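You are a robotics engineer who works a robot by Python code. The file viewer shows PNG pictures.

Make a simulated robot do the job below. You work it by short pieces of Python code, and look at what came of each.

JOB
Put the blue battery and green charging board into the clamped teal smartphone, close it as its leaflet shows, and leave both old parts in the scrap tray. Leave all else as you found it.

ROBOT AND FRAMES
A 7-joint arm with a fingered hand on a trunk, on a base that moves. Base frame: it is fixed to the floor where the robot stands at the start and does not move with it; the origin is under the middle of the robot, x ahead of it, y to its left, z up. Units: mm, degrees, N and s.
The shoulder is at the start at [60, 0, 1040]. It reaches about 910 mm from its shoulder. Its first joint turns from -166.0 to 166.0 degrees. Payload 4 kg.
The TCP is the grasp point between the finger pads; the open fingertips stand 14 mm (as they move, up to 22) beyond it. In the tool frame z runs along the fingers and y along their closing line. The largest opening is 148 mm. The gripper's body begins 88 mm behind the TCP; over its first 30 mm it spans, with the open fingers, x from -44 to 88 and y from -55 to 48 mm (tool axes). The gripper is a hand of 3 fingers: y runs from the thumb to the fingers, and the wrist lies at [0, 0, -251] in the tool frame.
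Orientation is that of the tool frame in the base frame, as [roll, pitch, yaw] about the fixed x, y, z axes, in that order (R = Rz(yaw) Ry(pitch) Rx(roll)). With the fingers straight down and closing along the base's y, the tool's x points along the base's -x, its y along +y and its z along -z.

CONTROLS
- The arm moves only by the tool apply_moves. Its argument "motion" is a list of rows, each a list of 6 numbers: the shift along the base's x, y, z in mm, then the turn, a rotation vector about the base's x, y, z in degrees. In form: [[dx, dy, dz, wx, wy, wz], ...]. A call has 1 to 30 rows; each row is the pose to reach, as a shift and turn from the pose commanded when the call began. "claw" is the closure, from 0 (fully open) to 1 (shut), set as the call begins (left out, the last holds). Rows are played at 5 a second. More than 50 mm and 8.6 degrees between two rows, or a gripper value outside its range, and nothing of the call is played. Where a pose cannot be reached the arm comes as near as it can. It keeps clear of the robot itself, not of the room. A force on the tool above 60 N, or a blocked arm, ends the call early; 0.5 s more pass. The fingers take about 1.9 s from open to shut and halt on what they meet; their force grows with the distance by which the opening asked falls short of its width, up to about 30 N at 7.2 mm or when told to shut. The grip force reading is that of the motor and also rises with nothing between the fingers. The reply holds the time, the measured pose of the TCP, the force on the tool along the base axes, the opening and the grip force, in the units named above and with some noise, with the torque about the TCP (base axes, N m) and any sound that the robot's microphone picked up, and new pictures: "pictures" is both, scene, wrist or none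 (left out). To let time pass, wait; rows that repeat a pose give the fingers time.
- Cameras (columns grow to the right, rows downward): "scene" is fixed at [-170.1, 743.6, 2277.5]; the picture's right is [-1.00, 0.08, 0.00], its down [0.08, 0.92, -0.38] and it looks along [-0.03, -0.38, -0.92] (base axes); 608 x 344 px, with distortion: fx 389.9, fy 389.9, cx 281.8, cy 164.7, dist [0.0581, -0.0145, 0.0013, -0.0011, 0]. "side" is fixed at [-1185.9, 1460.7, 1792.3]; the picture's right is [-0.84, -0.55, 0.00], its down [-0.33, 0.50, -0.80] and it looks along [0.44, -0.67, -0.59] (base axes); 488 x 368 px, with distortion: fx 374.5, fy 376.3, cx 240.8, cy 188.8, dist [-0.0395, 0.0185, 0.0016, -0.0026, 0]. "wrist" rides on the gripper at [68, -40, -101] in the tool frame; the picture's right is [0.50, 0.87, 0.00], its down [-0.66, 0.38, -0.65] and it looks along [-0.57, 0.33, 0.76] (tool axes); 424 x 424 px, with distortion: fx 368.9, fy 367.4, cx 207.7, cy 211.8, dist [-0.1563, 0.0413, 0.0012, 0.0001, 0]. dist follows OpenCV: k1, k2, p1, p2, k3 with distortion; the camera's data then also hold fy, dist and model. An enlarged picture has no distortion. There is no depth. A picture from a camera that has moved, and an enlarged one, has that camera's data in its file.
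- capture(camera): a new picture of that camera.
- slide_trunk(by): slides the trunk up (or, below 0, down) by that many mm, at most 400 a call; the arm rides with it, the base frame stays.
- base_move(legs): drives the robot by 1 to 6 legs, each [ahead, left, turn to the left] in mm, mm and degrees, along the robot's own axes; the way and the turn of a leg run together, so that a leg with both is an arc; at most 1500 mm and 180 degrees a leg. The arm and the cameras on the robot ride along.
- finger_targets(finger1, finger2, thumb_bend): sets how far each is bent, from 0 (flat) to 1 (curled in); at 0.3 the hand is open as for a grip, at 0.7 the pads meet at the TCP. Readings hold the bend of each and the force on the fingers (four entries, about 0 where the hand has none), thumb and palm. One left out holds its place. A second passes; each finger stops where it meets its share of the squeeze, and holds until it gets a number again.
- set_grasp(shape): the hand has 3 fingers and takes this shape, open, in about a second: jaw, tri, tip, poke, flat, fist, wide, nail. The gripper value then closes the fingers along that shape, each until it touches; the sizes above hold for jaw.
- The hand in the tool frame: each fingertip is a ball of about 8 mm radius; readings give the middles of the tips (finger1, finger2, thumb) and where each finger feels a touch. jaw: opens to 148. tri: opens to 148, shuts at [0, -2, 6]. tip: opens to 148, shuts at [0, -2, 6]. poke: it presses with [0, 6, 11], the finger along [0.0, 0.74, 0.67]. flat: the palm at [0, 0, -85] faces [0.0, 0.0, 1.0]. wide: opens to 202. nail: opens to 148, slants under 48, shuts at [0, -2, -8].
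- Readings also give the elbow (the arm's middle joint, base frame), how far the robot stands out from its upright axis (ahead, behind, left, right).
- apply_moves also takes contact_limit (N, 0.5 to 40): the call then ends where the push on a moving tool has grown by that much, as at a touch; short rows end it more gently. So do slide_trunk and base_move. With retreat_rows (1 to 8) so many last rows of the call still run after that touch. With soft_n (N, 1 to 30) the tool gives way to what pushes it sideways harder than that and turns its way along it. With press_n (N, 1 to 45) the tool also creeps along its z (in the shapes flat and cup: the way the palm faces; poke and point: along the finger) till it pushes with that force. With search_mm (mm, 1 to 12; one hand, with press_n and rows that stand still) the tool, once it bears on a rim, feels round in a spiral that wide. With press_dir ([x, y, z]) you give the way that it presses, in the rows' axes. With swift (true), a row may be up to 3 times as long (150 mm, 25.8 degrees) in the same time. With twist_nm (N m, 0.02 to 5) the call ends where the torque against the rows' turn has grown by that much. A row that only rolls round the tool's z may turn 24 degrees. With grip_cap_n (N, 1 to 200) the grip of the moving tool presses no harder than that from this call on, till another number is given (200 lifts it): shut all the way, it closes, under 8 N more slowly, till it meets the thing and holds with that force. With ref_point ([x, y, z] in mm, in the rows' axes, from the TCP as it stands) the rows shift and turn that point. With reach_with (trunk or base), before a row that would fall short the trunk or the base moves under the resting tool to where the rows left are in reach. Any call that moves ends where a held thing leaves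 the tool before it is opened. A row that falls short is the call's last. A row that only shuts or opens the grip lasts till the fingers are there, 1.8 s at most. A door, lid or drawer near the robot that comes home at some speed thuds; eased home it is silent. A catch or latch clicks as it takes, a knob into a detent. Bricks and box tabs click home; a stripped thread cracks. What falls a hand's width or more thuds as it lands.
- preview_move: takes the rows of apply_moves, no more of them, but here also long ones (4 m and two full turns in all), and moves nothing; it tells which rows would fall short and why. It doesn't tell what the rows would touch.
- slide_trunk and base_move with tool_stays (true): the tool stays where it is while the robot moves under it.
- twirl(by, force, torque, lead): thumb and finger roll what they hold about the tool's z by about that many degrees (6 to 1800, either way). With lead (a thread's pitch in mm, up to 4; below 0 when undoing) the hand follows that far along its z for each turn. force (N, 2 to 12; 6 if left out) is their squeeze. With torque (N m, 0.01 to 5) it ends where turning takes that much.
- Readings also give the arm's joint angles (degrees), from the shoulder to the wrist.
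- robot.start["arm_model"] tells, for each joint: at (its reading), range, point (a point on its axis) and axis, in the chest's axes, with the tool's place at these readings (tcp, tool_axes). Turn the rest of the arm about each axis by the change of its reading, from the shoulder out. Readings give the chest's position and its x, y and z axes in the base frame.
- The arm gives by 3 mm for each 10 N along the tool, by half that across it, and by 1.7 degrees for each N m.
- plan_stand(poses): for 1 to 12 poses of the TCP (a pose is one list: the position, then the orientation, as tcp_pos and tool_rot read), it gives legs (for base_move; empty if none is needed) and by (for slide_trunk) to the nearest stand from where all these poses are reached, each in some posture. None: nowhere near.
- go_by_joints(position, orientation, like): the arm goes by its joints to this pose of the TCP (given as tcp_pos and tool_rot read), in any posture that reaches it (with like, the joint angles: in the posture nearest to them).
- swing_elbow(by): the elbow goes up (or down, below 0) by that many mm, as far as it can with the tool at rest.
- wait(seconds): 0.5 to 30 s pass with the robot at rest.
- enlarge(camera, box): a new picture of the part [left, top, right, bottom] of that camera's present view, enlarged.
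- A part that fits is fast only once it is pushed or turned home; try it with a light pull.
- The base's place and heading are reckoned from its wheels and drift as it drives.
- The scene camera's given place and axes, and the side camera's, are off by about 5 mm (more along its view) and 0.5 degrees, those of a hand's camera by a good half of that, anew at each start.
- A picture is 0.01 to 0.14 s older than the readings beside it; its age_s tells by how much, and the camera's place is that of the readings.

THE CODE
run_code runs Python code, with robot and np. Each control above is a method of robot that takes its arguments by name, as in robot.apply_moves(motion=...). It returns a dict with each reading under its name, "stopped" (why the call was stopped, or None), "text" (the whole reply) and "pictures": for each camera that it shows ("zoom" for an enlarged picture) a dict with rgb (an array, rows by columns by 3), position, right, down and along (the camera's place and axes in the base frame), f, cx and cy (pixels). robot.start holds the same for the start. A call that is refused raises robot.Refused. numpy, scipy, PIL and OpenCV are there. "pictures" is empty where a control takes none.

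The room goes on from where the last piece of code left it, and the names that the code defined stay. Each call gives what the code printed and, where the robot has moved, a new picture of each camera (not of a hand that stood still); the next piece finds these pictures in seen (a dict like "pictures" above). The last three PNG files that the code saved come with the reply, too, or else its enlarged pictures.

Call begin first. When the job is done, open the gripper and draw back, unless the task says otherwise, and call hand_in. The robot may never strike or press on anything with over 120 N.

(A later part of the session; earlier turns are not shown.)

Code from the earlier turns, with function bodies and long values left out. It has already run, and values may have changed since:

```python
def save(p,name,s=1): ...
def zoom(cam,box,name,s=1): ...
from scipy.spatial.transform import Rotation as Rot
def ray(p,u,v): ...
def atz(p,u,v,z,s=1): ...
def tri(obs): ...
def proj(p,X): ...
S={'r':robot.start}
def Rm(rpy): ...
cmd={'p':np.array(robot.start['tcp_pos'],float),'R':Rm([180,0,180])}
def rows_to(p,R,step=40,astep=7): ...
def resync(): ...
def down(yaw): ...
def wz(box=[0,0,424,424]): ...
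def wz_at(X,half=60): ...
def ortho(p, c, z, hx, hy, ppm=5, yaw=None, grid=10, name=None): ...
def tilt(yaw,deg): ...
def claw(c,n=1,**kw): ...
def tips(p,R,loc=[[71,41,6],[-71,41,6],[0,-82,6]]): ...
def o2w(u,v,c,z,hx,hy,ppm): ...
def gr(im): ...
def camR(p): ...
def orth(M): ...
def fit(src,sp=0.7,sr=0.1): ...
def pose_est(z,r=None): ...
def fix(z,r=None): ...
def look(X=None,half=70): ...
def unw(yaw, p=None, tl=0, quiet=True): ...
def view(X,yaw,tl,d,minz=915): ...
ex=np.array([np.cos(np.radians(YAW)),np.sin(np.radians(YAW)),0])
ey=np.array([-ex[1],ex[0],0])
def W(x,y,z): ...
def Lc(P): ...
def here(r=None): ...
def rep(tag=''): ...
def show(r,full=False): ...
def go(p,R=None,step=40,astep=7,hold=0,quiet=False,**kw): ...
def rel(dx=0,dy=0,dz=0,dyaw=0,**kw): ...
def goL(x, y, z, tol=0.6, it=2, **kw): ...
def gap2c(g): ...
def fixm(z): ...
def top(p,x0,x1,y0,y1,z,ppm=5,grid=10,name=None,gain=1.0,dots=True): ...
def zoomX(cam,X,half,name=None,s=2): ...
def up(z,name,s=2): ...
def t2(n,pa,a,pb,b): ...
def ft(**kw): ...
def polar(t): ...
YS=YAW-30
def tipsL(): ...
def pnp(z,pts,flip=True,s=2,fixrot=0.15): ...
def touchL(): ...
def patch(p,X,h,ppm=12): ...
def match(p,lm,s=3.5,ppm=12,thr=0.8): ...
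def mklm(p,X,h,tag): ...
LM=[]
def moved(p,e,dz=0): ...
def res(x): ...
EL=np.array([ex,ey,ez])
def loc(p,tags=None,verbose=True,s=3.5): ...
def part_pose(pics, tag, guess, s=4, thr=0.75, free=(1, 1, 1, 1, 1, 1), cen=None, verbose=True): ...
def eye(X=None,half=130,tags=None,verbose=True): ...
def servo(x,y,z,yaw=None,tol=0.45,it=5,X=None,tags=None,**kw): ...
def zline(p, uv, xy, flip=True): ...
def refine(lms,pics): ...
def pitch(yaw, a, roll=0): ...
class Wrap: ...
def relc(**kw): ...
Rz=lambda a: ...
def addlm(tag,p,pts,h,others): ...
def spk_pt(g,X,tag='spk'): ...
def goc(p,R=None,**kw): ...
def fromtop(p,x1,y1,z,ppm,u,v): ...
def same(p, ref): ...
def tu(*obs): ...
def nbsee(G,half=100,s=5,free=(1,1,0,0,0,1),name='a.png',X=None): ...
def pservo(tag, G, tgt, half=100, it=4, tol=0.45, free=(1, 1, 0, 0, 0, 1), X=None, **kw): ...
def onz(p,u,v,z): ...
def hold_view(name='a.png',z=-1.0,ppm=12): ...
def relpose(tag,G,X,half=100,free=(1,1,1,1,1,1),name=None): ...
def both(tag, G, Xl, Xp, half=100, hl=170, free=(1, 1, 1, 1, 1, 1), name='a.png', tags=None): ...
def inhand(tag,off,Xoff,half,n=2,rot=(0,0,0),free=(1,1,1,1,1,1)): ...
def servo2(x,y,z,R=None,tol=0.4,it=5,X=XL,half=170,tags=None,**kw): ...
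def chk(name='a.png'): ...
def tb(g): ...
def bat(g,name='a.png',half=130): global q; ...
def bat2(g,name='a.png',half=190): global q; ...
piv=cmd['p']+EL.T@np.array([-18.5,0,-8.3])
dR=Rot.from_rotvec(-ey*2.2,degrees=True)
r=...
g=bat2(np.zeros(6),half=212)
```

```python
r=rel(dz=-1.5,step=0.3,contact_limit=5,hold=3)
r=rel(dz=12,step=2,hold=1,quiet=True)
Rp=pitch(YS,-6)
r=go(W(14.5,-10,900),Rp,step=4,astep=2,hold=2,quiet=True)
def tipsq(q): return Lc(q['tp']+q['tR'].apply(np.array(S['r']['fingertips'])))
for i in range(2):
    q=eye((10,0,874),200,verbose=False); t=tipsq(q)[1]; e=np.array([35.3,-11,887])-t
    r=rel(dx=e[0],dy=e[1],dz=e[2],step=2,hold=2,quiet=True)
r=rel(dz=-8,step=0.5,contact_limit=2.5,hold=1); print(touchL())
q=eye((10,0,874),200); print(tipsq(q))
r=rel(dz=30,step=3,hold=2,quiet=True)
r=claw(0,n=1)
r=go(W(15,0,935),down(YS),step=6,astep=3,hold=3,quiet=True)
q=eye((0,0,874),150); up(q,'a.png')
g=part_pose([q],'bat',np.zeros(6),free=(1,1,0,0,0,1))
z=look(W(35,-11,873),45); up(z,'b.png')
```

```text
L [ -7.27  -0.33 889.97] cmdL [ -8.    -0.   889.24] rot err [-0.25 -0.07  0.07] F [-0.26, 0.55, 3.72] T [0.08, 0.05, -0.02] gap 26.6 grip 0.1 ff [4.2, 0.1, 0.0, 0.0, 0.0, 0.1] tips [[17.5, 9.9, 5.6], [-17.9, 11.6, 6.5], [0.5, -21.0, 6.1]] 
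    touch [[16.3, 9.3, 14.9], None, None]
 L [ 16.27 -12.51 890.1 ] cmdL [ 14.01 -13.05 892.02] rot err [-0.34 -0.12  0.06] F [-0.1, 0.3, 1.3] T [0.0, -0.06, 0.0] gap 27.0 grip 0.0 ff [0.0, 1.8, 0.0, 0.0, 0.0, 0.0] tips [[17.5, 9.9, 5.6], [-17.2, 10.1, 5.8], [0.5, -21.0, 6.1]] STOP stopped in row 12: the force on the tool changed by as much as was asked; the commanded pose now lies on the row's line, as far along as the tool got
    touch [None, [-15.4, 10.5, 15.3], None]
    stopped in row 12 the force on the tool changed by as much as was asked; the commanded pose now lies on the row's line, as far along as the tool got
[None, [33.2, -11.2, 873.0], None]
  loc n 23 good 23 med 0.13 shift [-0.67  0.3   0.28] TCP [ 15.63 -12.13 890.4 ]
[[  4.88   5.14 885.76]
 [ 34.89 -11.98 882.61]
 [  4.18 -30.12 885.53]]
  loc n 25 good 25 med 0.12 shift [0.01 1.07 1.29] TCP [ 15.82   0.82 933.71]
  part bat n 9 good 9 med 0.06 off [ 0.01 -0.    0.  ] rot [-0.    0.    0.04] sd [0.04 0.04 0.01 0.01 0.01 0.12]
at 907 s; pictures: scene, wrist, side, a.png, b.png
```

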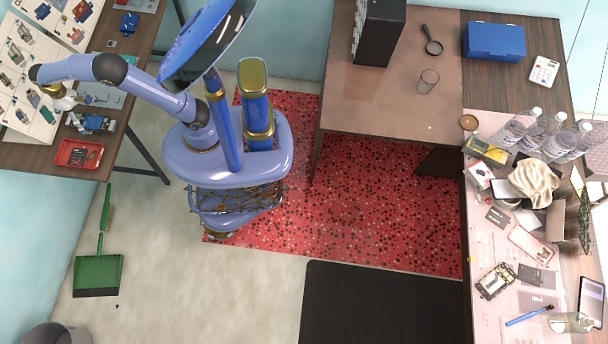

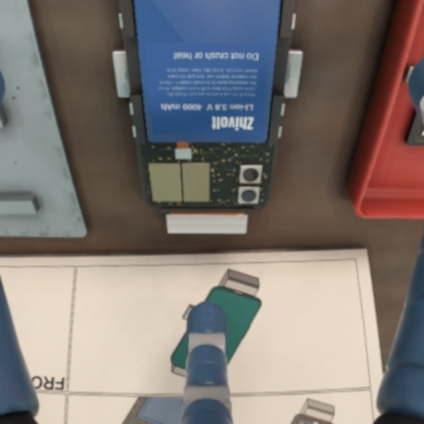

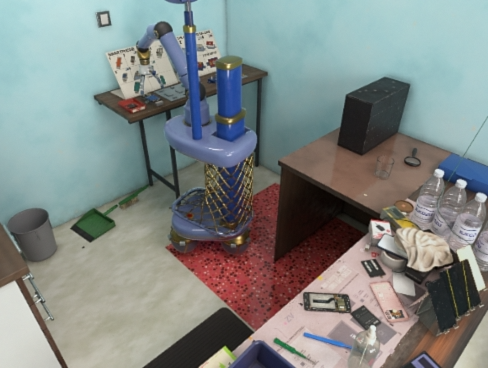

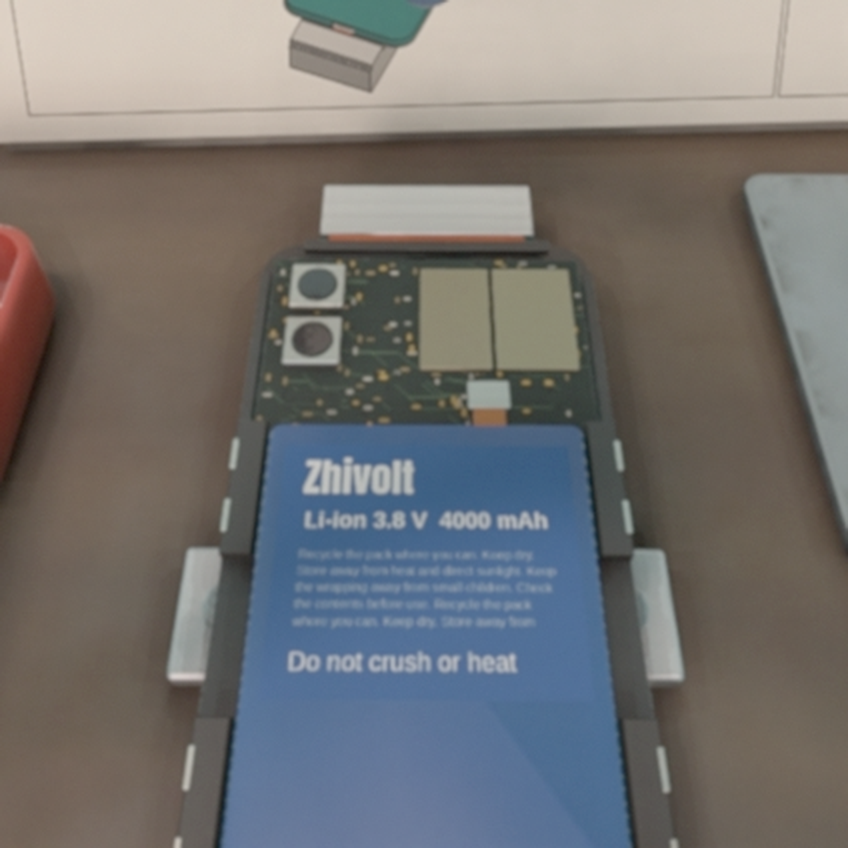

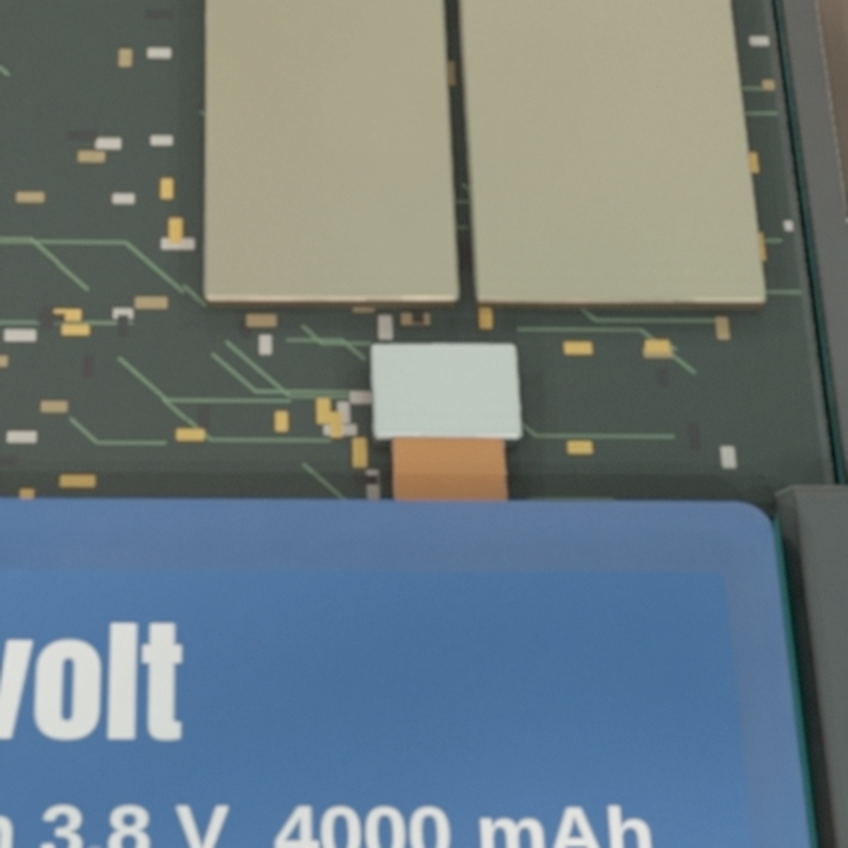

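```python
ACT={'pcb','pcb2','cam','clip','spk','bat'}
r=go(W(20,-400,935),down(YS),step=30,hold=0,quiet=True)
r=robot.set_grasp(shape='nail'); S['r']=r
r=claw(gap2c(46),n=5,grip_cap_n=3)
r=go(W(45,-406,885),down(YS),step=8,hold=2,quiet=True); print(polar(S['r']['fingertips']))
GP=np.array([42.3-48.5,-405.6+14,-21.5,0,0,-.4])
g,q=relpose('plate',GP,(42,-405,853),90,free=(1,1,1,0,0,1),name='a.png')
print([(l['X'].round(1).tolist(),l['h']) for l in LM if l['tag']=='plate'])
```

```text
[(31.8, -7.8), (30.6, -8.7), (31.2, -8.9)]
  part plate n 8 good 8 med 0.17 off [  -5.58 -390.72  -22.06] rot [-0.    0.   -0.47] sd [0.12 0.02 0.21 0.01 0.01 0.1 ]
   part centre - TCP [ -3.01   1.77 -31.78]
[([37.4, -7.5, 874.0], 2), ([37.4, -15.0, 874.0], 2), ([32.7, -7.5, 874.0], 2), ([32.7, -15.0, 873.9], 2), ([48.6, -1.5, 874.0], 2), ([48.6, -25.9, 873.9], 2), ([63.6, -1.5, 873.9], 2), ([63.6, -25.9, 873.9], 2)]
at 916 s; pictures: scene, wrist, side, a.png
```

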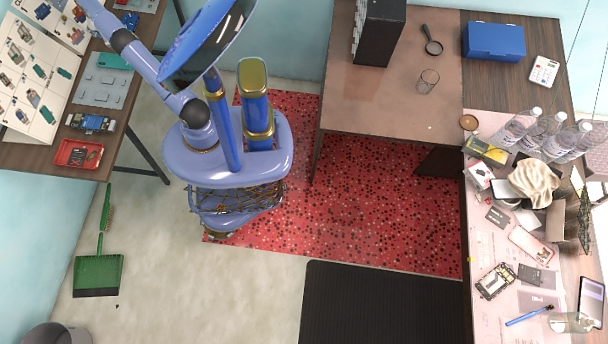

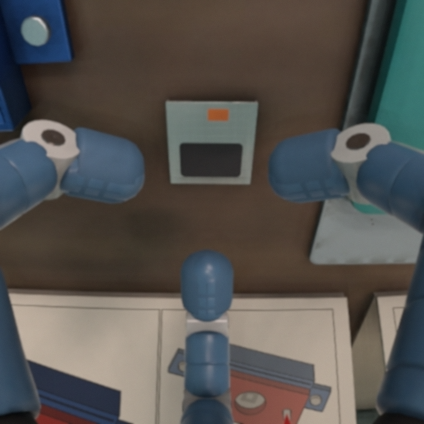

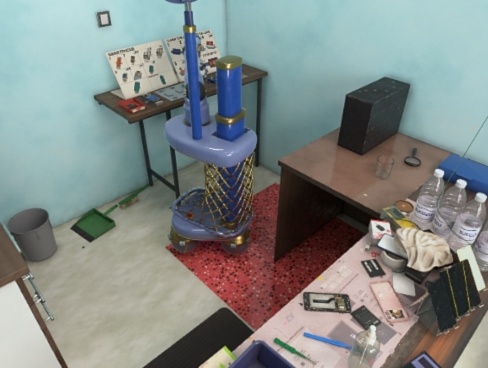

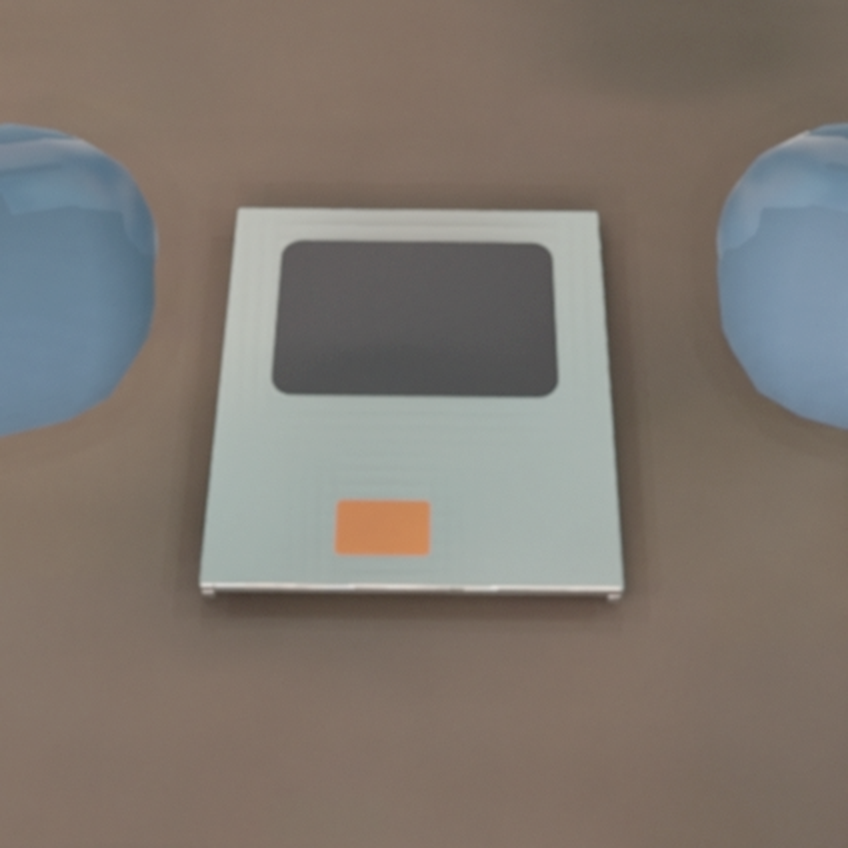

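```python
GP=g.copy()
r=rel(dyaw=-0.5,dz=-15,dy=1.5,step=4,hold=1,quiet=True); S['yaw']=YS-0.5
g,q=pservo('plate',GP,(3,0,5),half=90,free=(1,1,1,0,0,1),contact_limit=2.5,tol=0.45,it=4)
r=rel(dz=-10,step=0.5,contact_limit=1.6,hold=2); print(touchL())
g,q=relpose('plate',g,(42,-405,853),90,free=(1,1,1,0,0,1),name='a.png')
```

```text
pservo 4 err [ 0.29 -0.43  1.34] g [  -5.51 -392.04  -22.91   -0.      0.     -0.49] TCP [  45.7  -405.61  854.75]
 L [  45.18 -405.01  849.95] cmdL [  44.46 -405.39  852.85] rot err [-0.28  0.17  0.17] F [0.1, 0.0, 1.0] T [0.02, -0.01, 0.02] gap 47.2 grip 0.0 ff [0.8, 0.3, 0.1, 0.0, 0.1, 0.0] tips [[27.1, 15.4, -7.4], [-26.8, 14.8, -8.7], [-0.1, -31.2, -8.9]] STOP stopped in row 16: the force on the tool changed by as much as was asked; the commanded pose now lies on the row's line, as far along as the tool got
    touch [[22.0, 15.1, 0.0], None, None]
    stopped in row 16 the force on the tool changed by as much as was asked; the commanded pose now lies on the row's line, as far along as the tool got
[[33.8, -380.9, 849.8], None, None]
  part plate n 8 good 8 med 0.24 off [  -5.72 -391.61  -22.44] rot [-0.    0.   -0.42] sd [0.12 0.02 0.15 0.01 0.01 0.08]
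   part centre - TCP [-2.4  -0.61  1.61]
at 925 s; pictures: scene, wrist, side, a.png
```

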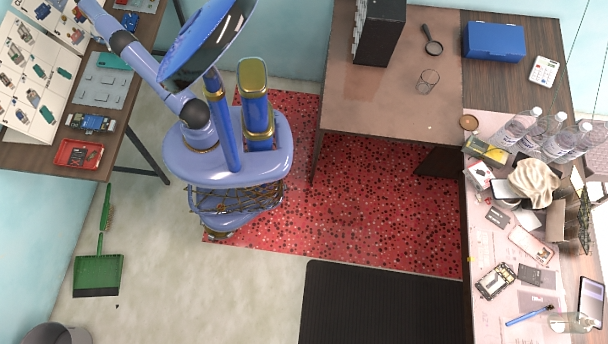

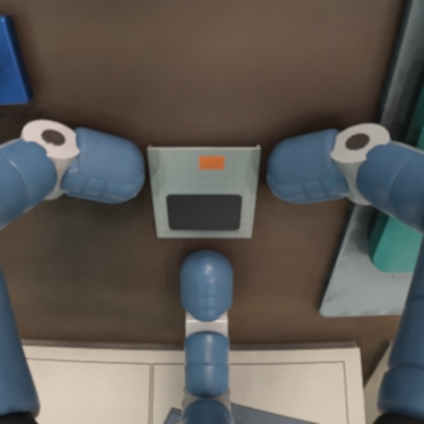

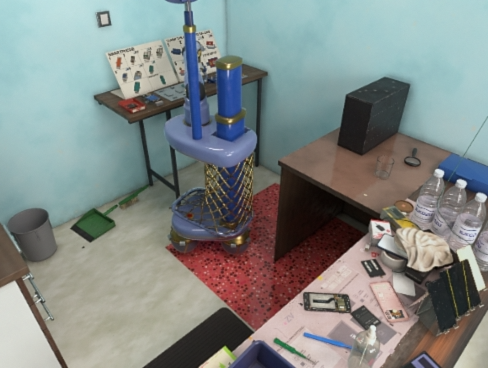

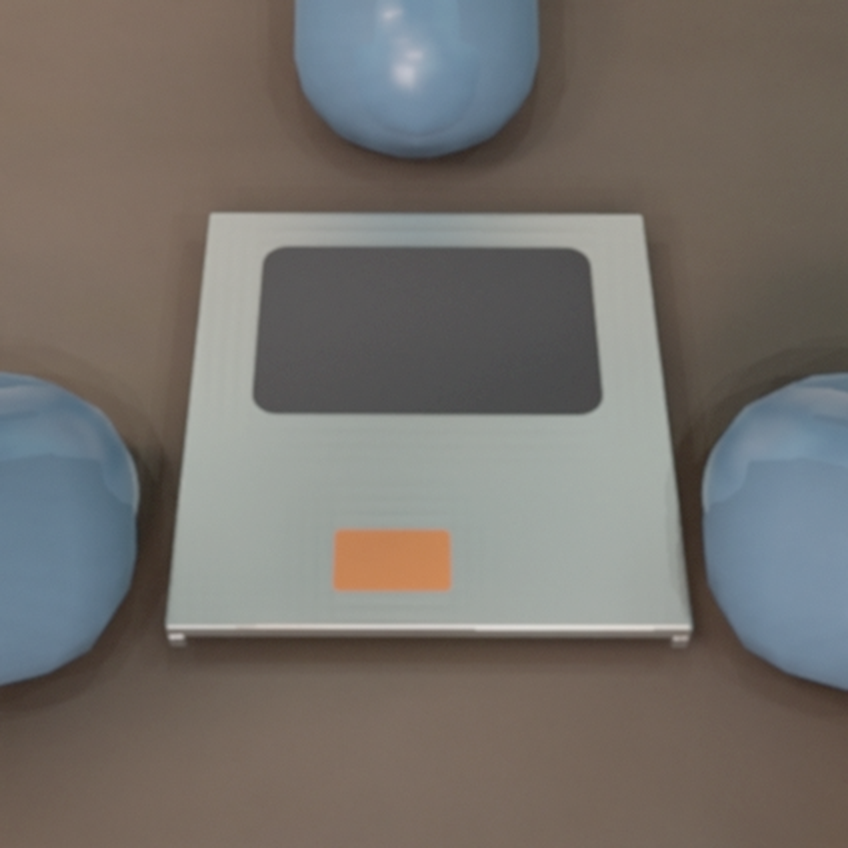

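```python
r=rel(dz=0.6,hold=2,quiet=True)
g,q=relpose('plate',g,(42,-405,853),90,free=(1,1,1,0,0,1))
r=claw(1,n=3,grip_cap_n=3); r=robot.wait(seconds=1); S['r']=r; rep()
g,q=relpose('plate',g,(42,-405,853),90,name='a.png')
r=relc(dz=6,step=0.8,hold=2)
g,q=relpose('plate',g+[0,0,6,0,0,0],(42,-405,859),90,name='b.png')
```

```text
part plate n 8 good 8 med 0.19 off [  -6.33 -391.54  -22.15] rot [-0.    0.   -0.55] sd [0.13 0.02 0.17 0.01 0.01 0.08]
   part centre - TCP [-2.42 -0.5   0.88]
 L [  44.59 -405.04  850.98] cmdL [  44.46 -405.39  853.45] rot err [-0.41  0.21  0.06] F [0.06, -0.1, -0.34] T [0.01, 0.03, -0.01] gap 33.7 grip 3.1 ff [3.1, 1.6, 0.1, 0.0, 3.0, 0.0] tips [[22.6, 14.9, -7.7], [-16.7, 9.9, -9.0], [-0.5, -26.8, -8.6]] 
    touch [[21.8, 8.1, -0.3], [-10.9, 9.9, -1.5], [4.8, -22.7, -0.2]]
  part plate n 8 good 8 med 0.39 off [  -8.17 -390.29  -21.75] rot [-0.02 -1.06 -0.92] sd [0.18 0.02 0.25 0.26 0.26 0.09]
   part centre - TCP [-4.26  0.75  1.28]
 L [  45.24 -404.81  857.2 ] cmdL [  44.46 -405.39  859.45] rot err [-0.39  0.2   0.07] F [0.06, -0.33, 0.17] T [-0.01, -0.03, 0.01] gap 33.7 grip 2.6 ff [3.1, 1.5, 0.0, 0.0, 3.1, 0.1] tips [[22.6, 14.9, -7.7], [-16.7, 9.9, -9.0], [-0.5, -26.8, -8.6]] 
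    touch [[21.6, 8.9, 0.6], [-10.5, 9.5, -1.2], [5.3, -21.6, 0.1]]
  part plate n 8 good 7 med 0.3 off [  -7.58 -390.07  -15.46] rot [ 0.09 -1.06 -0.93] sd [0.15 0.02 0.2  0.26 0.23 0.09]
   part centre - TCP [-4.32  0.74  1.34]
at 930 s; pictures: scene, wrist, side, a.png, b.png
```

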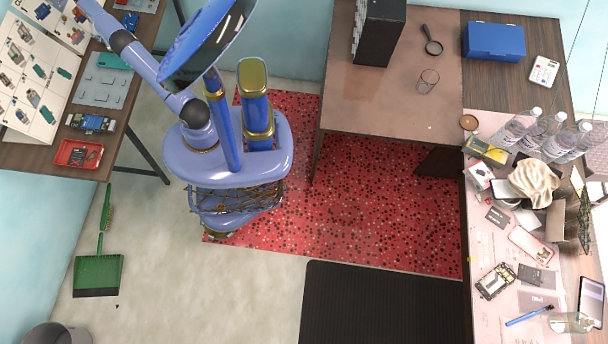

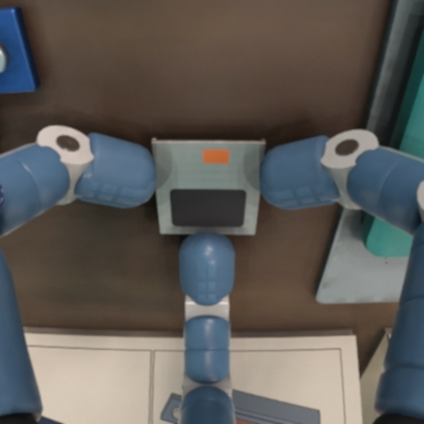

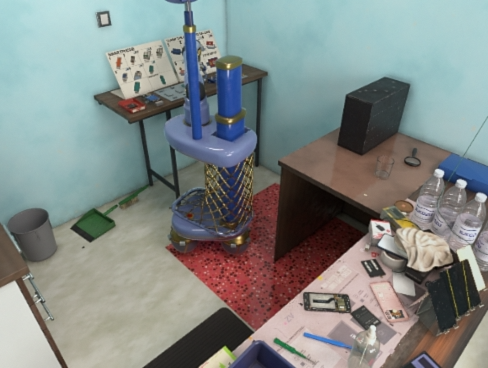

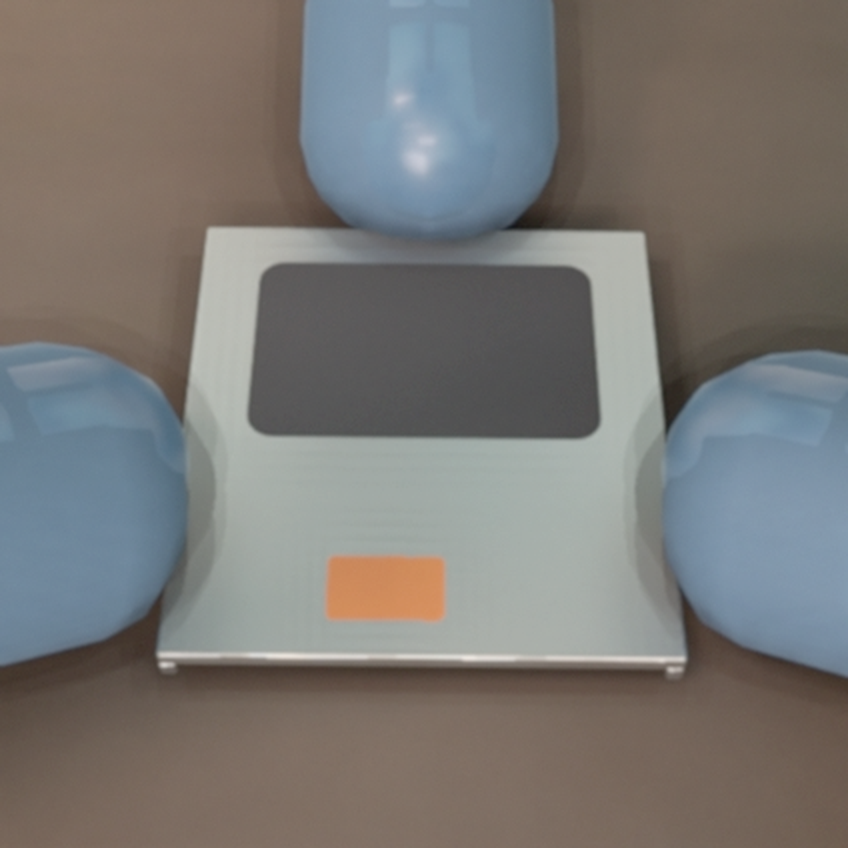

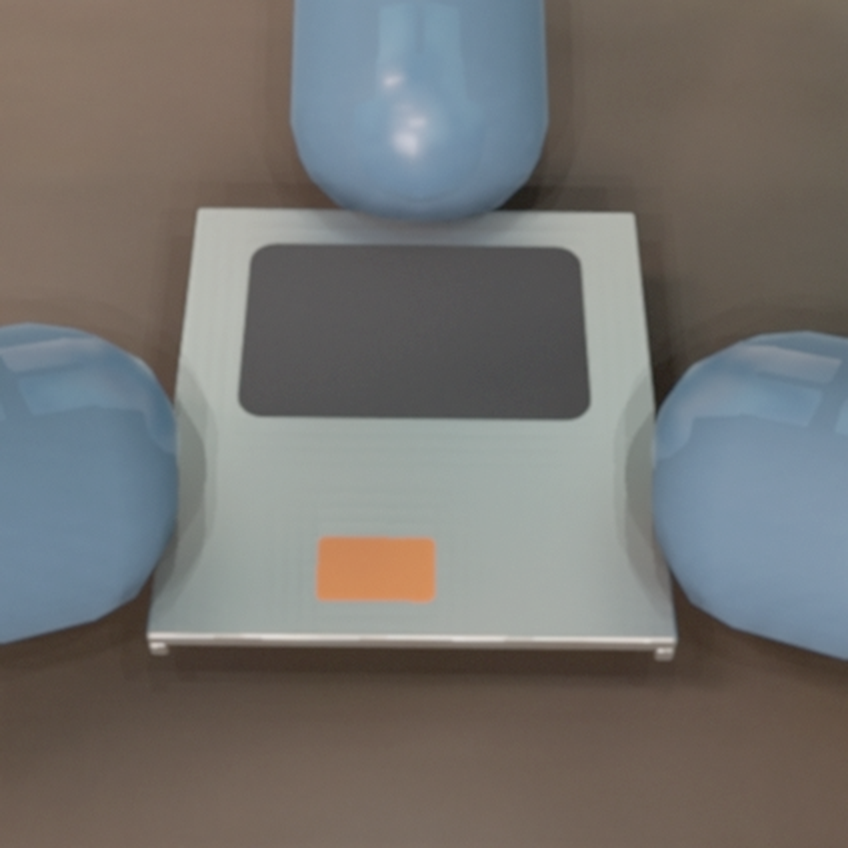

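```python
r=relc(dz=40,step=4,hold=0,quiet=True)
S['yaw']=YS+0.4
r=goc(W(52.8,-14.75,899),pitch(YS+0.4,-0.7),step=14,hold=1,quiet=True)
r=goc(W(52.3,-14.75,884),step=2.5,hold=3)
ACT={'pcb','cam','clip','bat'}
def pl2(g,name='a.png',half=135):
    global q
    q=loc(look(W(35,-5,874),half)); up(q,name)
    g2=part_pose([q],'plate',g)
    return g2
g=pl2(np.array([0,0,9.5,0,0,0.]))
```

```text
L [ 53.36 -16.11 881.5 ] cmdL [ 52.3  -14.75 884.  ] rot err [-0.25 -0.15  0.16] F [0.27, 0.53, -0.08] T [-0.03, -0.02, -0.03] gap 33.1 grip 3.0 ff [4.0, 0.5, 0.0, 0.0, 3.9, 0.1] tips [[23.4, 13.4, -8.7], [-16.0, 9.7, -9.0], [-0.5, -27.7, -7.1]] 
    touch [[21.6, 8.5, 0.4], [-11.8, 7.6, -1.4], [4.8, -21.6, -0.1]]
  loc n 10 good 9 med 0.07 shift [-0.1   1.03  0.29] TCP [ 53.26 -15.1  881.79]
  part plate n 8 good 8 med 0.1 off [ 0.36 -0.86  8.39] rot [ 0.74 -1.39 -0.22] sd [0.23 0.03 0.32 0.31 0.36 0.13]
at 941 s; pictures: scene, wrist, side, a.png
```

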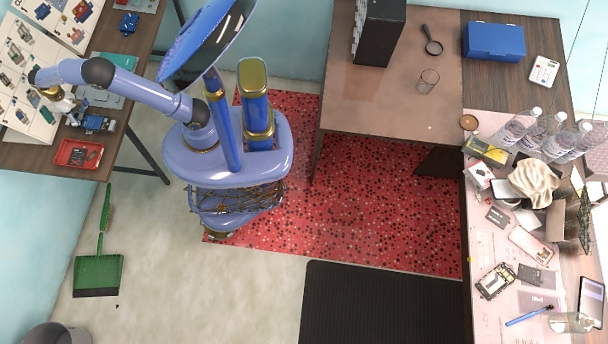

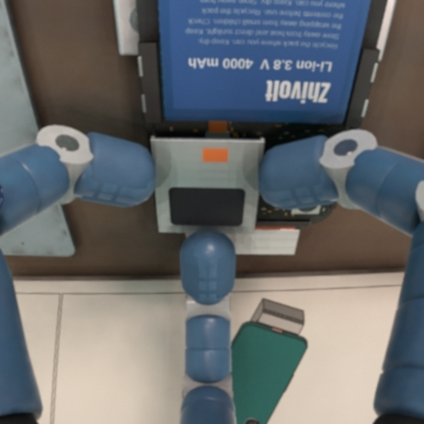

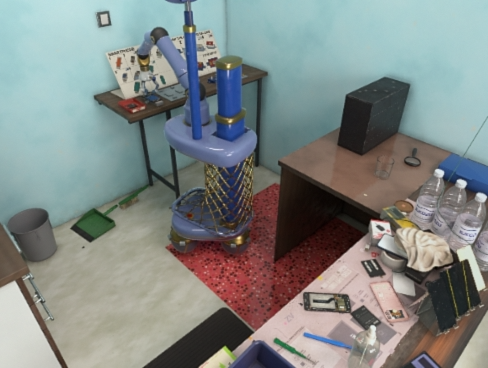

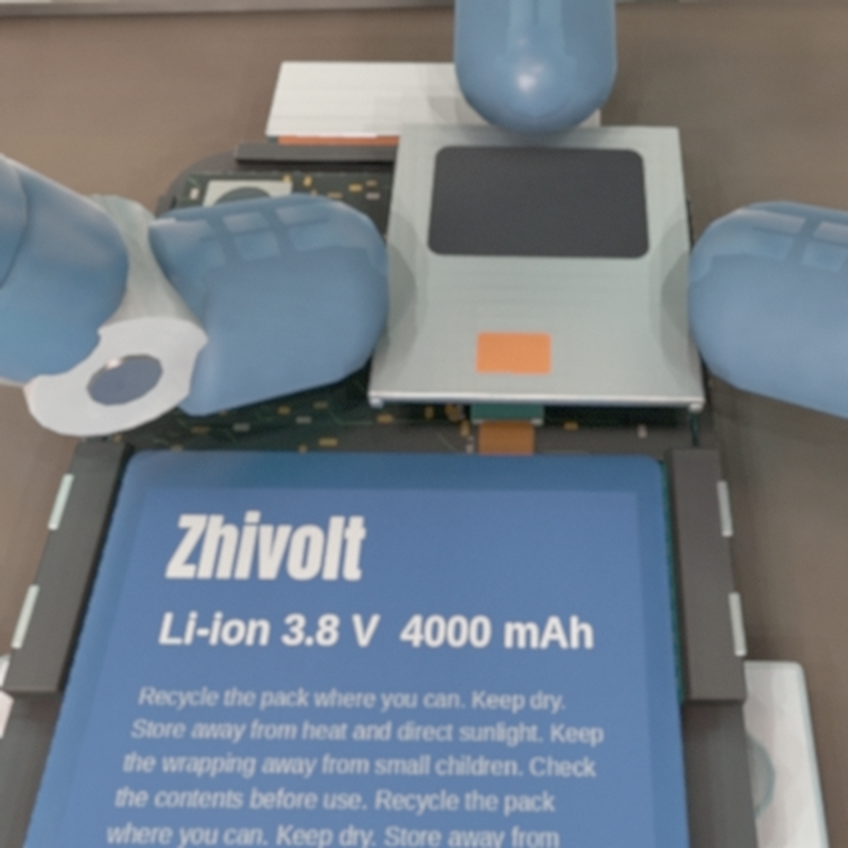

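```python
def pl_servo(g,T,it=5,tol=0.25,rot=True):
    for i in range(it):
        e=np.array(T)-g[:3]
        if np.abs(e[:2]).max()<tol and abs(e[2])<0.8: break
        k=1 if i==0 else .55
        dR=Rot.from_rotvec((-g[3:]*np.array([.6,.6,1]))@EL,degrees=True) if (rot and i==0) else Rot.identity()
        r=goc(cmd['p']+EL.T@(e*np.array([k,k,k*.8])),dR*cmd['R'],step=0.8,astep=.5,hold=3,contact_limit=2.5,quiet=True)
        g2=pl2(np.r_[T,0,0,0])
        if g2 is None: break
        g=g2
        if r['stopped']: break
    return g
g=pl_servo(g,[0,0,2.8]); rep()
```

```text
loc n 9 good 8 med 0.07 shift [-0.32  0.44 -0.79] TCP [ 53.05 -12.2  877.61]
  part plate n 8 good 8 med 0.11 off [0.25 2.04 4.19] rot [ 0.6   0.11 -0.37] sd [0.24 0.03 0.34 0.32 0.36 0.13]
  loc n 11 good 10 med 0.1 shift [-0.22  0.12 -0.5 ] TCP [ 52.4  -14.26 877.66]
  part plate n 8 good 8 med 0.12 off [-0.42 -0.04  4.25] rot [ 0.67  0.16 -0.34] sd [0.23 0.03 0.32 0.33 0.34 0.13]
  loc n 11 good 10 med 0.08 shift [-0.87  1.08  0.12] TCP [ 52.63 -14.06 876.15]
  part plate n 8 good 8 med 0.13 off [-0.24  0.18  2.8 ] rot [ 0.57  0.19 -0.4 ] sd [0.22 0.03 0.32 0.33 0.34 0.14]
 L [ 53.48 -15.21 876.01] cmdL [ 52.03 -14.99 878.28] rot err [ 0.04 -0.   -0.15] F [-0.25, 0.1, 0.01] T [0.0, -0.01, -0.02] gap 32.9 grip 2.8 ff [3.7, 0.3, 0.0, 0.0, 3.9, 0.0] tips [[23.4, 13.4, -8.7], [-16.6, 9.6, -9.0], [-0.5, -27.7, -7.1]] 
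    touch [[22.1, 8.4, -0.9], [-11.6, 7.7, -1.7], [4.4, -22.5, -0.1]]
at 945 s; pictures: scene, wrist, side, a.png
```

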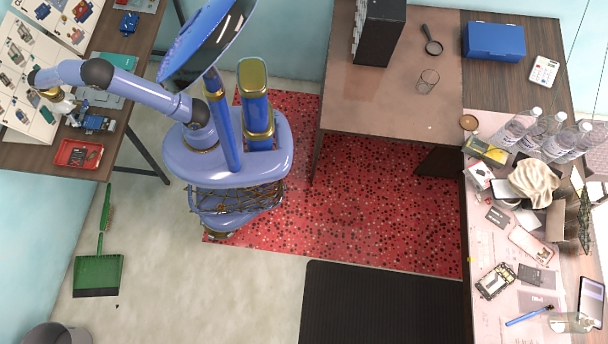

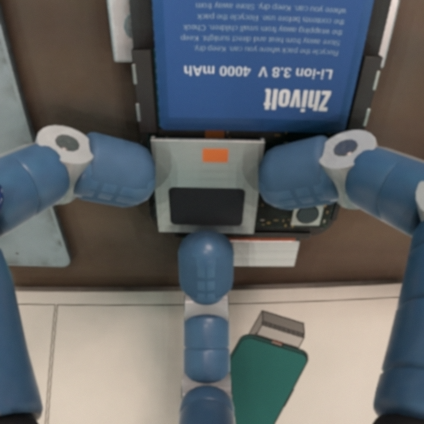

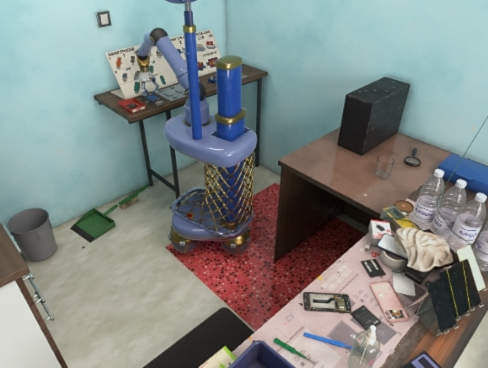

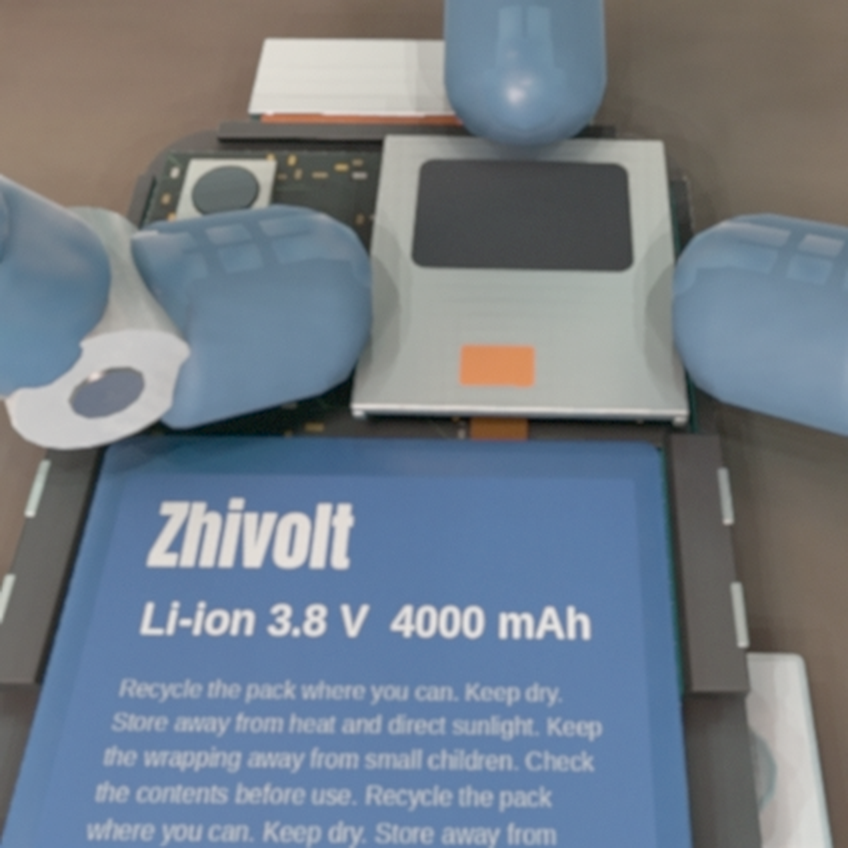

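```python
r=rel(dx=0.15,dy=-0.1,dz=-4,dyaw=0.3,step=0.25,contact_limit=1.6,hold=2)
g=pl2(np.zeros(6))
```

```text
L [ 53.78 -15.2  872.36] cmdL [ 52.17 -15.08 874.63] rot err [ 0.08 -0.08 -0.42] F [0.6, 0.4, 1.5] T [-0.05, -0.03, -0.01] gap 32.9 grip 3.1 ff [4.0, 2.5, 0.0, 0.0, 4.6, 0.2] tips [[23.4, 13.4, -8.7], [-15.3, 9.8, -9.0], [0.0, -26.3, -8.0]] STOP stopped in row 14: the force on the tool changed by as much as was asked; the commanded pose now lies on the row's line, as far along as the tool got
    touch [[22.0, 8.3, 0.0], [-11.1, 8.4, -1.3], [4.5, -21.7, 0.3]]
    stopped in row 14 the force on the tool changed by as much as was asked; the commanded pose now lies on the row's line, as far along as the tool got
  loc n 11 good 10 med 0.06 shift [-0.52  1.03  0.58] TCP [ 53.29 -14.09 872.96]
  part plate n 8 good 8 med 0.11 off [ 0.23  0.31 -0.41] rot [0.08 0.01 0.05] sd [0.22 0.03 0.32 0.32 0.34 0.13]
at 948 s; pictures: scene, wrist, side, a.png
```

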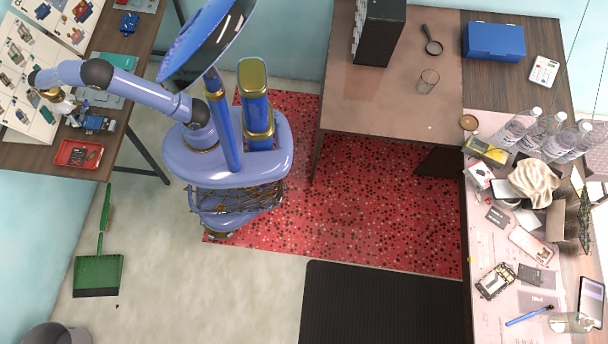

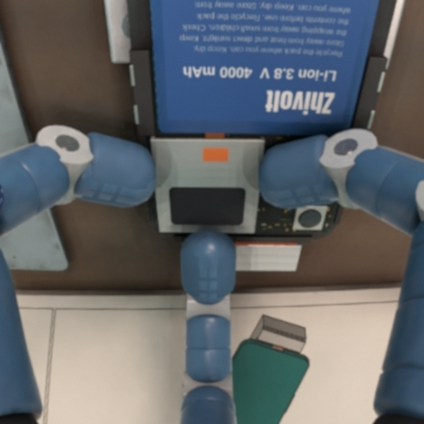

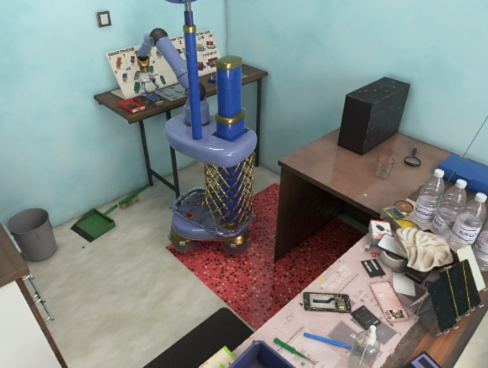

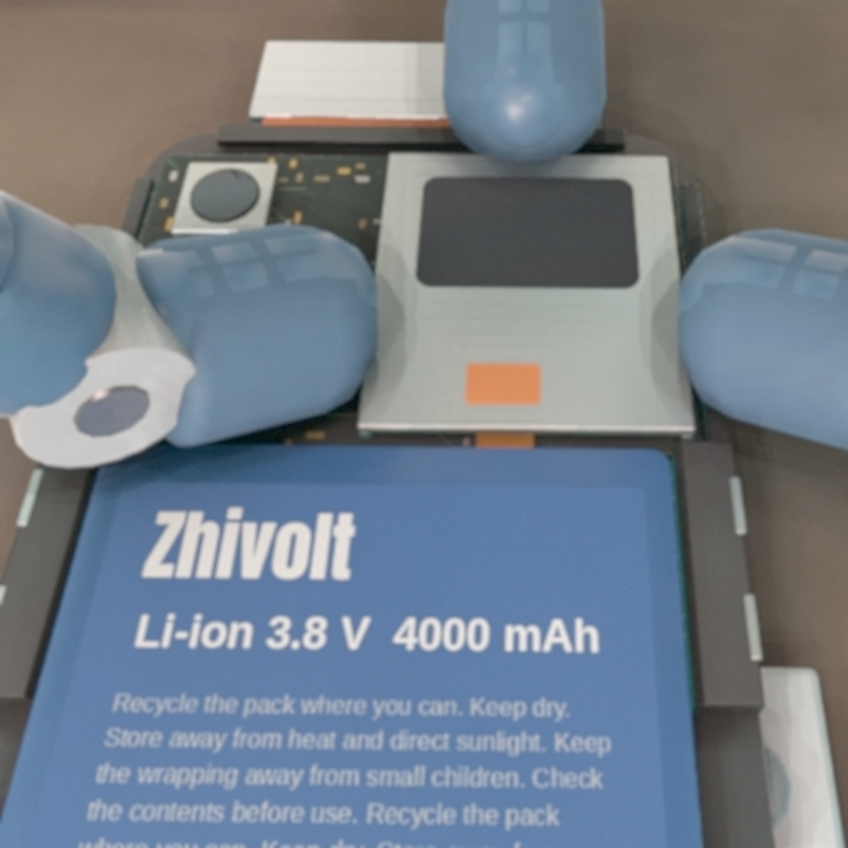

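```python
r=claw(gap2c(44),n=4); rep()
r=rel(dz=12,step=2,hold=2,quiet=True)
g=pl2(np.zeros(6),name='b.png')
if np.abs(g[:2]).max()<0.7 and abs(g[5])<1.5:
    r=claw(gap2c(8),n=5); print(polar(S['r']['fingertips']))
    r=rel(dx=-5.5,dz=-6,step=2,hold=2,quiet=True)
    r=rel(dz=-8,step=0.4,contact_limit=2,hold=1); print(touchL())
    for i in range(4):
        r=rel(dz=-0.6,step=0.3,contact_limit=4,hold=3)
        if r['mean force' if 'mean force' in r else 'contact_force'][2]>5: break
    r=rel(dz=20,step=2,hold=1,quiet=True)
    r=claw(gap2c(46),n=5)
    g=pl2(np.zeros(6))
```

```text
L [ 53.81 -15.16 872.05] cmdL [ 52.17 -15.08 874.63] rot err [ 0.11 -0.06 -0.42] F [0.05, -0.38, 0.33] T [0.02, 0.0, -0.01] gap 46.3 grip 0.0 ff [0.1, 0.0, 0.0, 0.1, 0.1, 0.0] tips [[27.8, 16.8, -7.5], [-23.3, 14.0, -9.3], [0.2, -31.4, -8.3]] 
  loc n 11 good 10 med 0.11 shift [-0.35  0.75 -0.29] TCP [ 53.22 -15.07 884.58]
  part plate n 8 good 8 med 0.13 off [ 0.03  0.32 -0.4 ] rot [-0.13 -0.15  0.08] sd [0.25 0.03 0.4  0.38 0.42 0.15]
[(11.5, -8.6), (12.1, -9.3), (12.4, -8.1)]
 L [ 47.87 -14.72 874.36] cmdL [ 46.67 -15.08 875.59] rot err [ 0.07 -0.1  -0.3 ] F [-0.8, 0.6, 0.9] T [-0.01, -0.02, -0.02] gap 8.1 grip 0.0 ff [0.0, 1.0, 0.0, 0.1, 0.5, 0.0] tips [[9.6, 6.4, -8.6], [-10.3, 6.3, -9.3], [-0.4, -12.4, -8.1]] STOP stopped in row 17: the force on the tool changed by as much as was asked; the commanded pose now lies on the row's line, as far along as the tool got
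    touch [None, [-9.6, 6.6, -1.0], [-2.1, -10.0, 0.4]]
    heard snap
    stopped in row 17 the force on the tool changed by as much as was asked; the commanded pose now lies on the row's line, as far along as the tool got
[None, [59.5, -13.7, 875.1], [44.8, -24.5, 874.1]]
 L [ 47.9  -14.94 874.58] cmdL [ 46.67 -15.08 874.99] rot err [ 0.07 -0.2  -0.33] F [-0.19, 0.6, 2.91] T [-0.01, -0.05, 0.03] gap 8.2 grip 0.0 ff [0.0, 3.0, 0.1, 0.0, 0.1, 0.0] tips [[9.6, 6.4, -8.6], [-9.2, 6.1, -8.6], [-0.4, -12.4, -8.1]] 
    touch [None, [-9.9, 5.9, -1.1], None]
 L [ 47.84 -14.85 874.58] cmdL [ 46.67 -15.08 874.39] rot err [ 0.07 -0.2  -0.32] F [-0.31, 0.47, 2.71] T [-0.04, -0.03, -0.01] gap 8.3 grip 0.0 ff [0.0, 3.0, 0.0, 0.1, 0.0, 0.1] tips [[9.6, 6.4, -8.6], [-9.2, 6.1, -8.6], [-0.4, -12.4, -8.1]] 
    touch [None, [-10.0, 5.9, -0.9], None]
 L [ 48.18 -15.7  874.43] cmdL [ 46.67 -15.08 873.79] rot err [ 0.03 -0.16 -0.37] F [-0.53, 1.67, 3.16] T [0.01, -0.01, 0.0] gap 8.3 grip 0.0 ff [0.1, 3.5, 0.1, 0.1, 0.2, 0.0] tips [[9.6, 6.4, -8.6], [-9.2, 6.1, -8.6], [-0.4, -12.4, -8.1]] 
    touch [None, [-9.2, 6.5, -1.4], None]
 L [ 47.04 -14.34 874.73] cmdL [ 46.67 -15.08 873.19] rot err [ 0.05 -0.2  -0.46] F [-0.92, 0.22, 5.56] T [-0.03, -0.13, -0.01] gap 8.6 grip 0.1 ff [0.1, 4.4, 0.1, 0.1, 0.9, 0.0] tips [[9.6, 6.4, -8.6], [-10.8, 6.2, -8.4], [-0.4, -12.4, -8.1]] 
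    touch [None, [-10.8, 5.6, -1.2], [-1.4, -10.1, 0.4]]
  loc n 13 good 12 med 0.14 shift [-0.1  0.3  0.3] TCP [ 47.6  -14.21 891.43]
  part plate n 8 good 8 med 0.08 off [ 0.21 -0.02 -0.36] rot [-0.08 -0.06  0.11] sd [0.28 0.03 0.43 0.37 0.42 0.14]
at 969 s; pictures: scene, wrist, side, b.png, a.png
```

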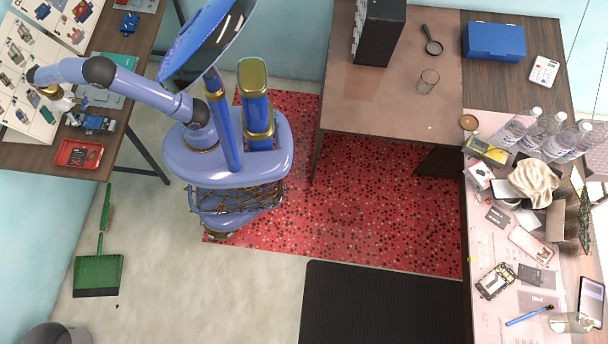

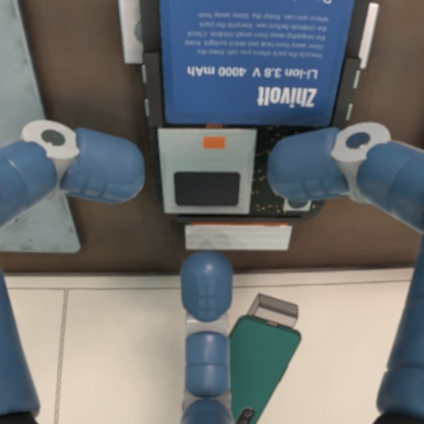

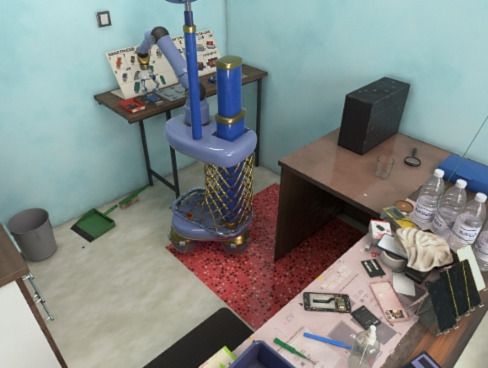

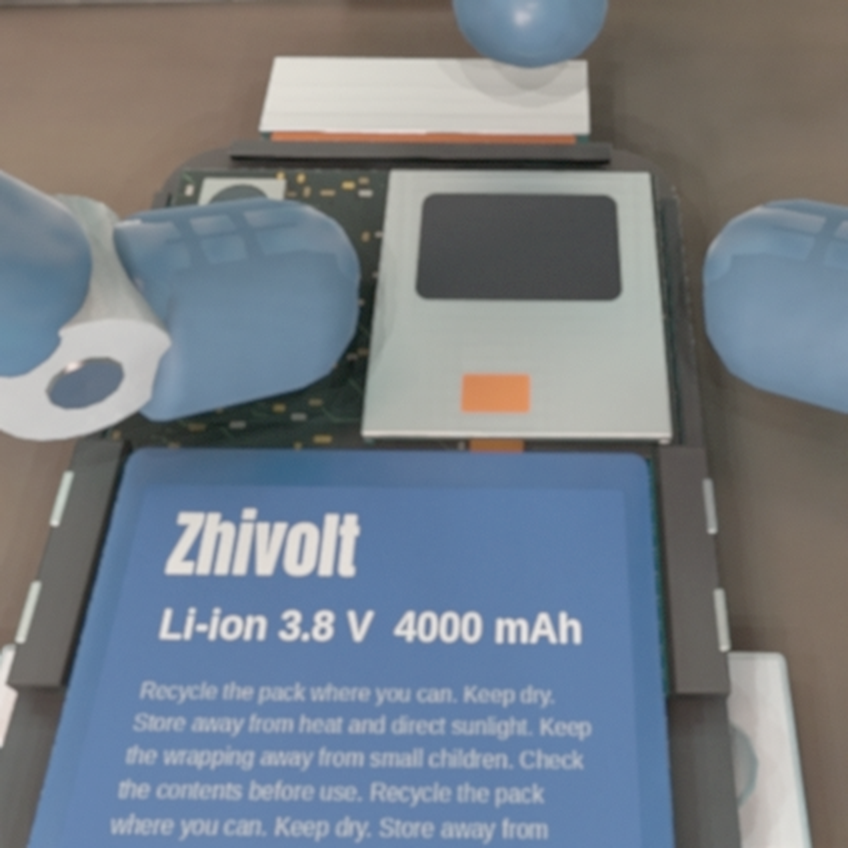

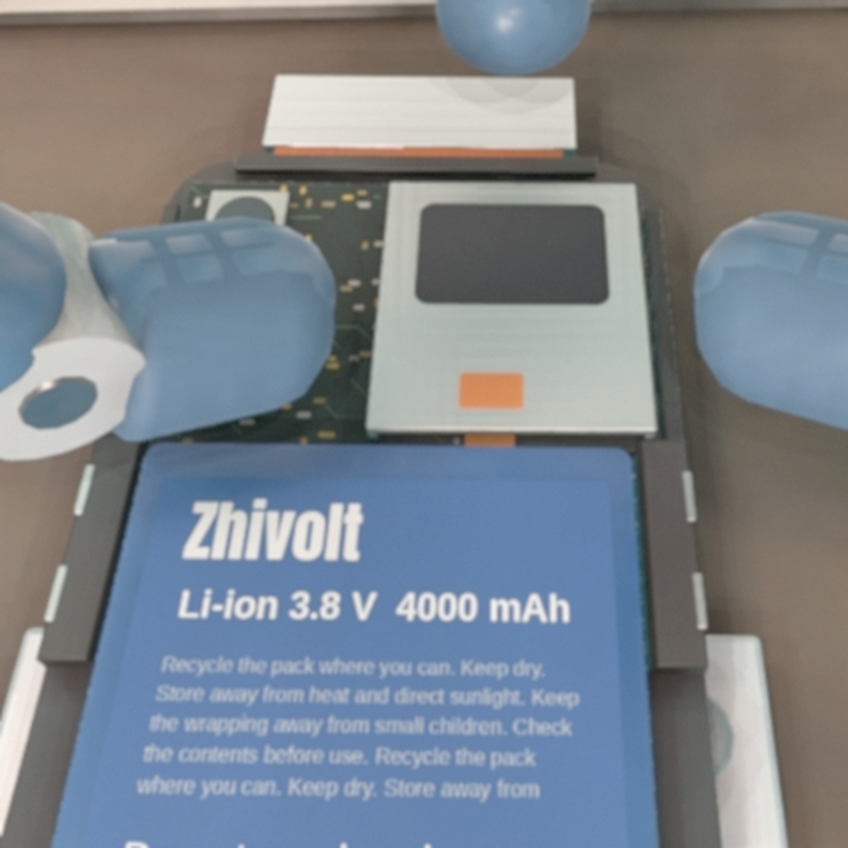

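```python
print(type(robot))
class Wrap:
    def __init__(s,r): s._r=r
    def __getattr__(s,k):
        f=getattr(s._r,k)
        if not callable(f) or isinstance(f,type): return f
        def g(*a,**kw):
            r=f(*a,**kw)
            if isinstance(r,dict) and 'heard' in r: print('>>> HEARD',r['heard'],'in',k,r.get('time_s'))
            return r
        return g
if not isinstance(robot,Wrap): robot=Wrap(robot)
ACT={'pcb','cam','clip','bat','spk','plate'}
r=rel(dz=15,quiet=True); r=claw(0,n=1)
S['yaw']=YS
r=go(W(-45,0,925),down(YS),step=15,hold=3,quiet=True)
q=eye((-40,0,874),170); up(q,'a.png')
g=part_pose([q],'spk',np.zeros(6),free=(1,1,0,0,0,1))
def same2(b,a,p):
    p2=dict(p); dR=camR(b)@camR(a).T; p2['position']=p['position']+b['position']-a['position']
    for k in('right','down','along'): p2[k]=dR@p[k]
    return p2
def finelook(Xl,hl,Xp,hp):
    a=look(W(*Xl),hl); b=loc(a); p=look(W(*Xp),hp); return same2(b,a,p)
U0=finelook((-40,0,874),170,(-70,0.7,873),40)
top(U0,-82,-60,-14,15,873,ppm=28,grid=2,dots=False,gain=1.3,name='b.png');
```

```text
<class '__main__.Robot'>
  loc n 39 good 39 med 0.16 shift [-0.75  0.05 -0.11] TCP [-45.38   1.23 924.98]
  part spk n 9 good 9 med 0.18 off [0. 0. 0.] rot [-0.   -0.   -0.02] sd [0.07 0.04 0.01 0.01 0.01 0.19]
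  loc n 41 good 41 med 0.13 shift [-0.73  0.04 -0.1 ] TCP [-45.38   1.23 924.99]
at 973 s; pictures: scene, wrist, side, a.png, b.png
```

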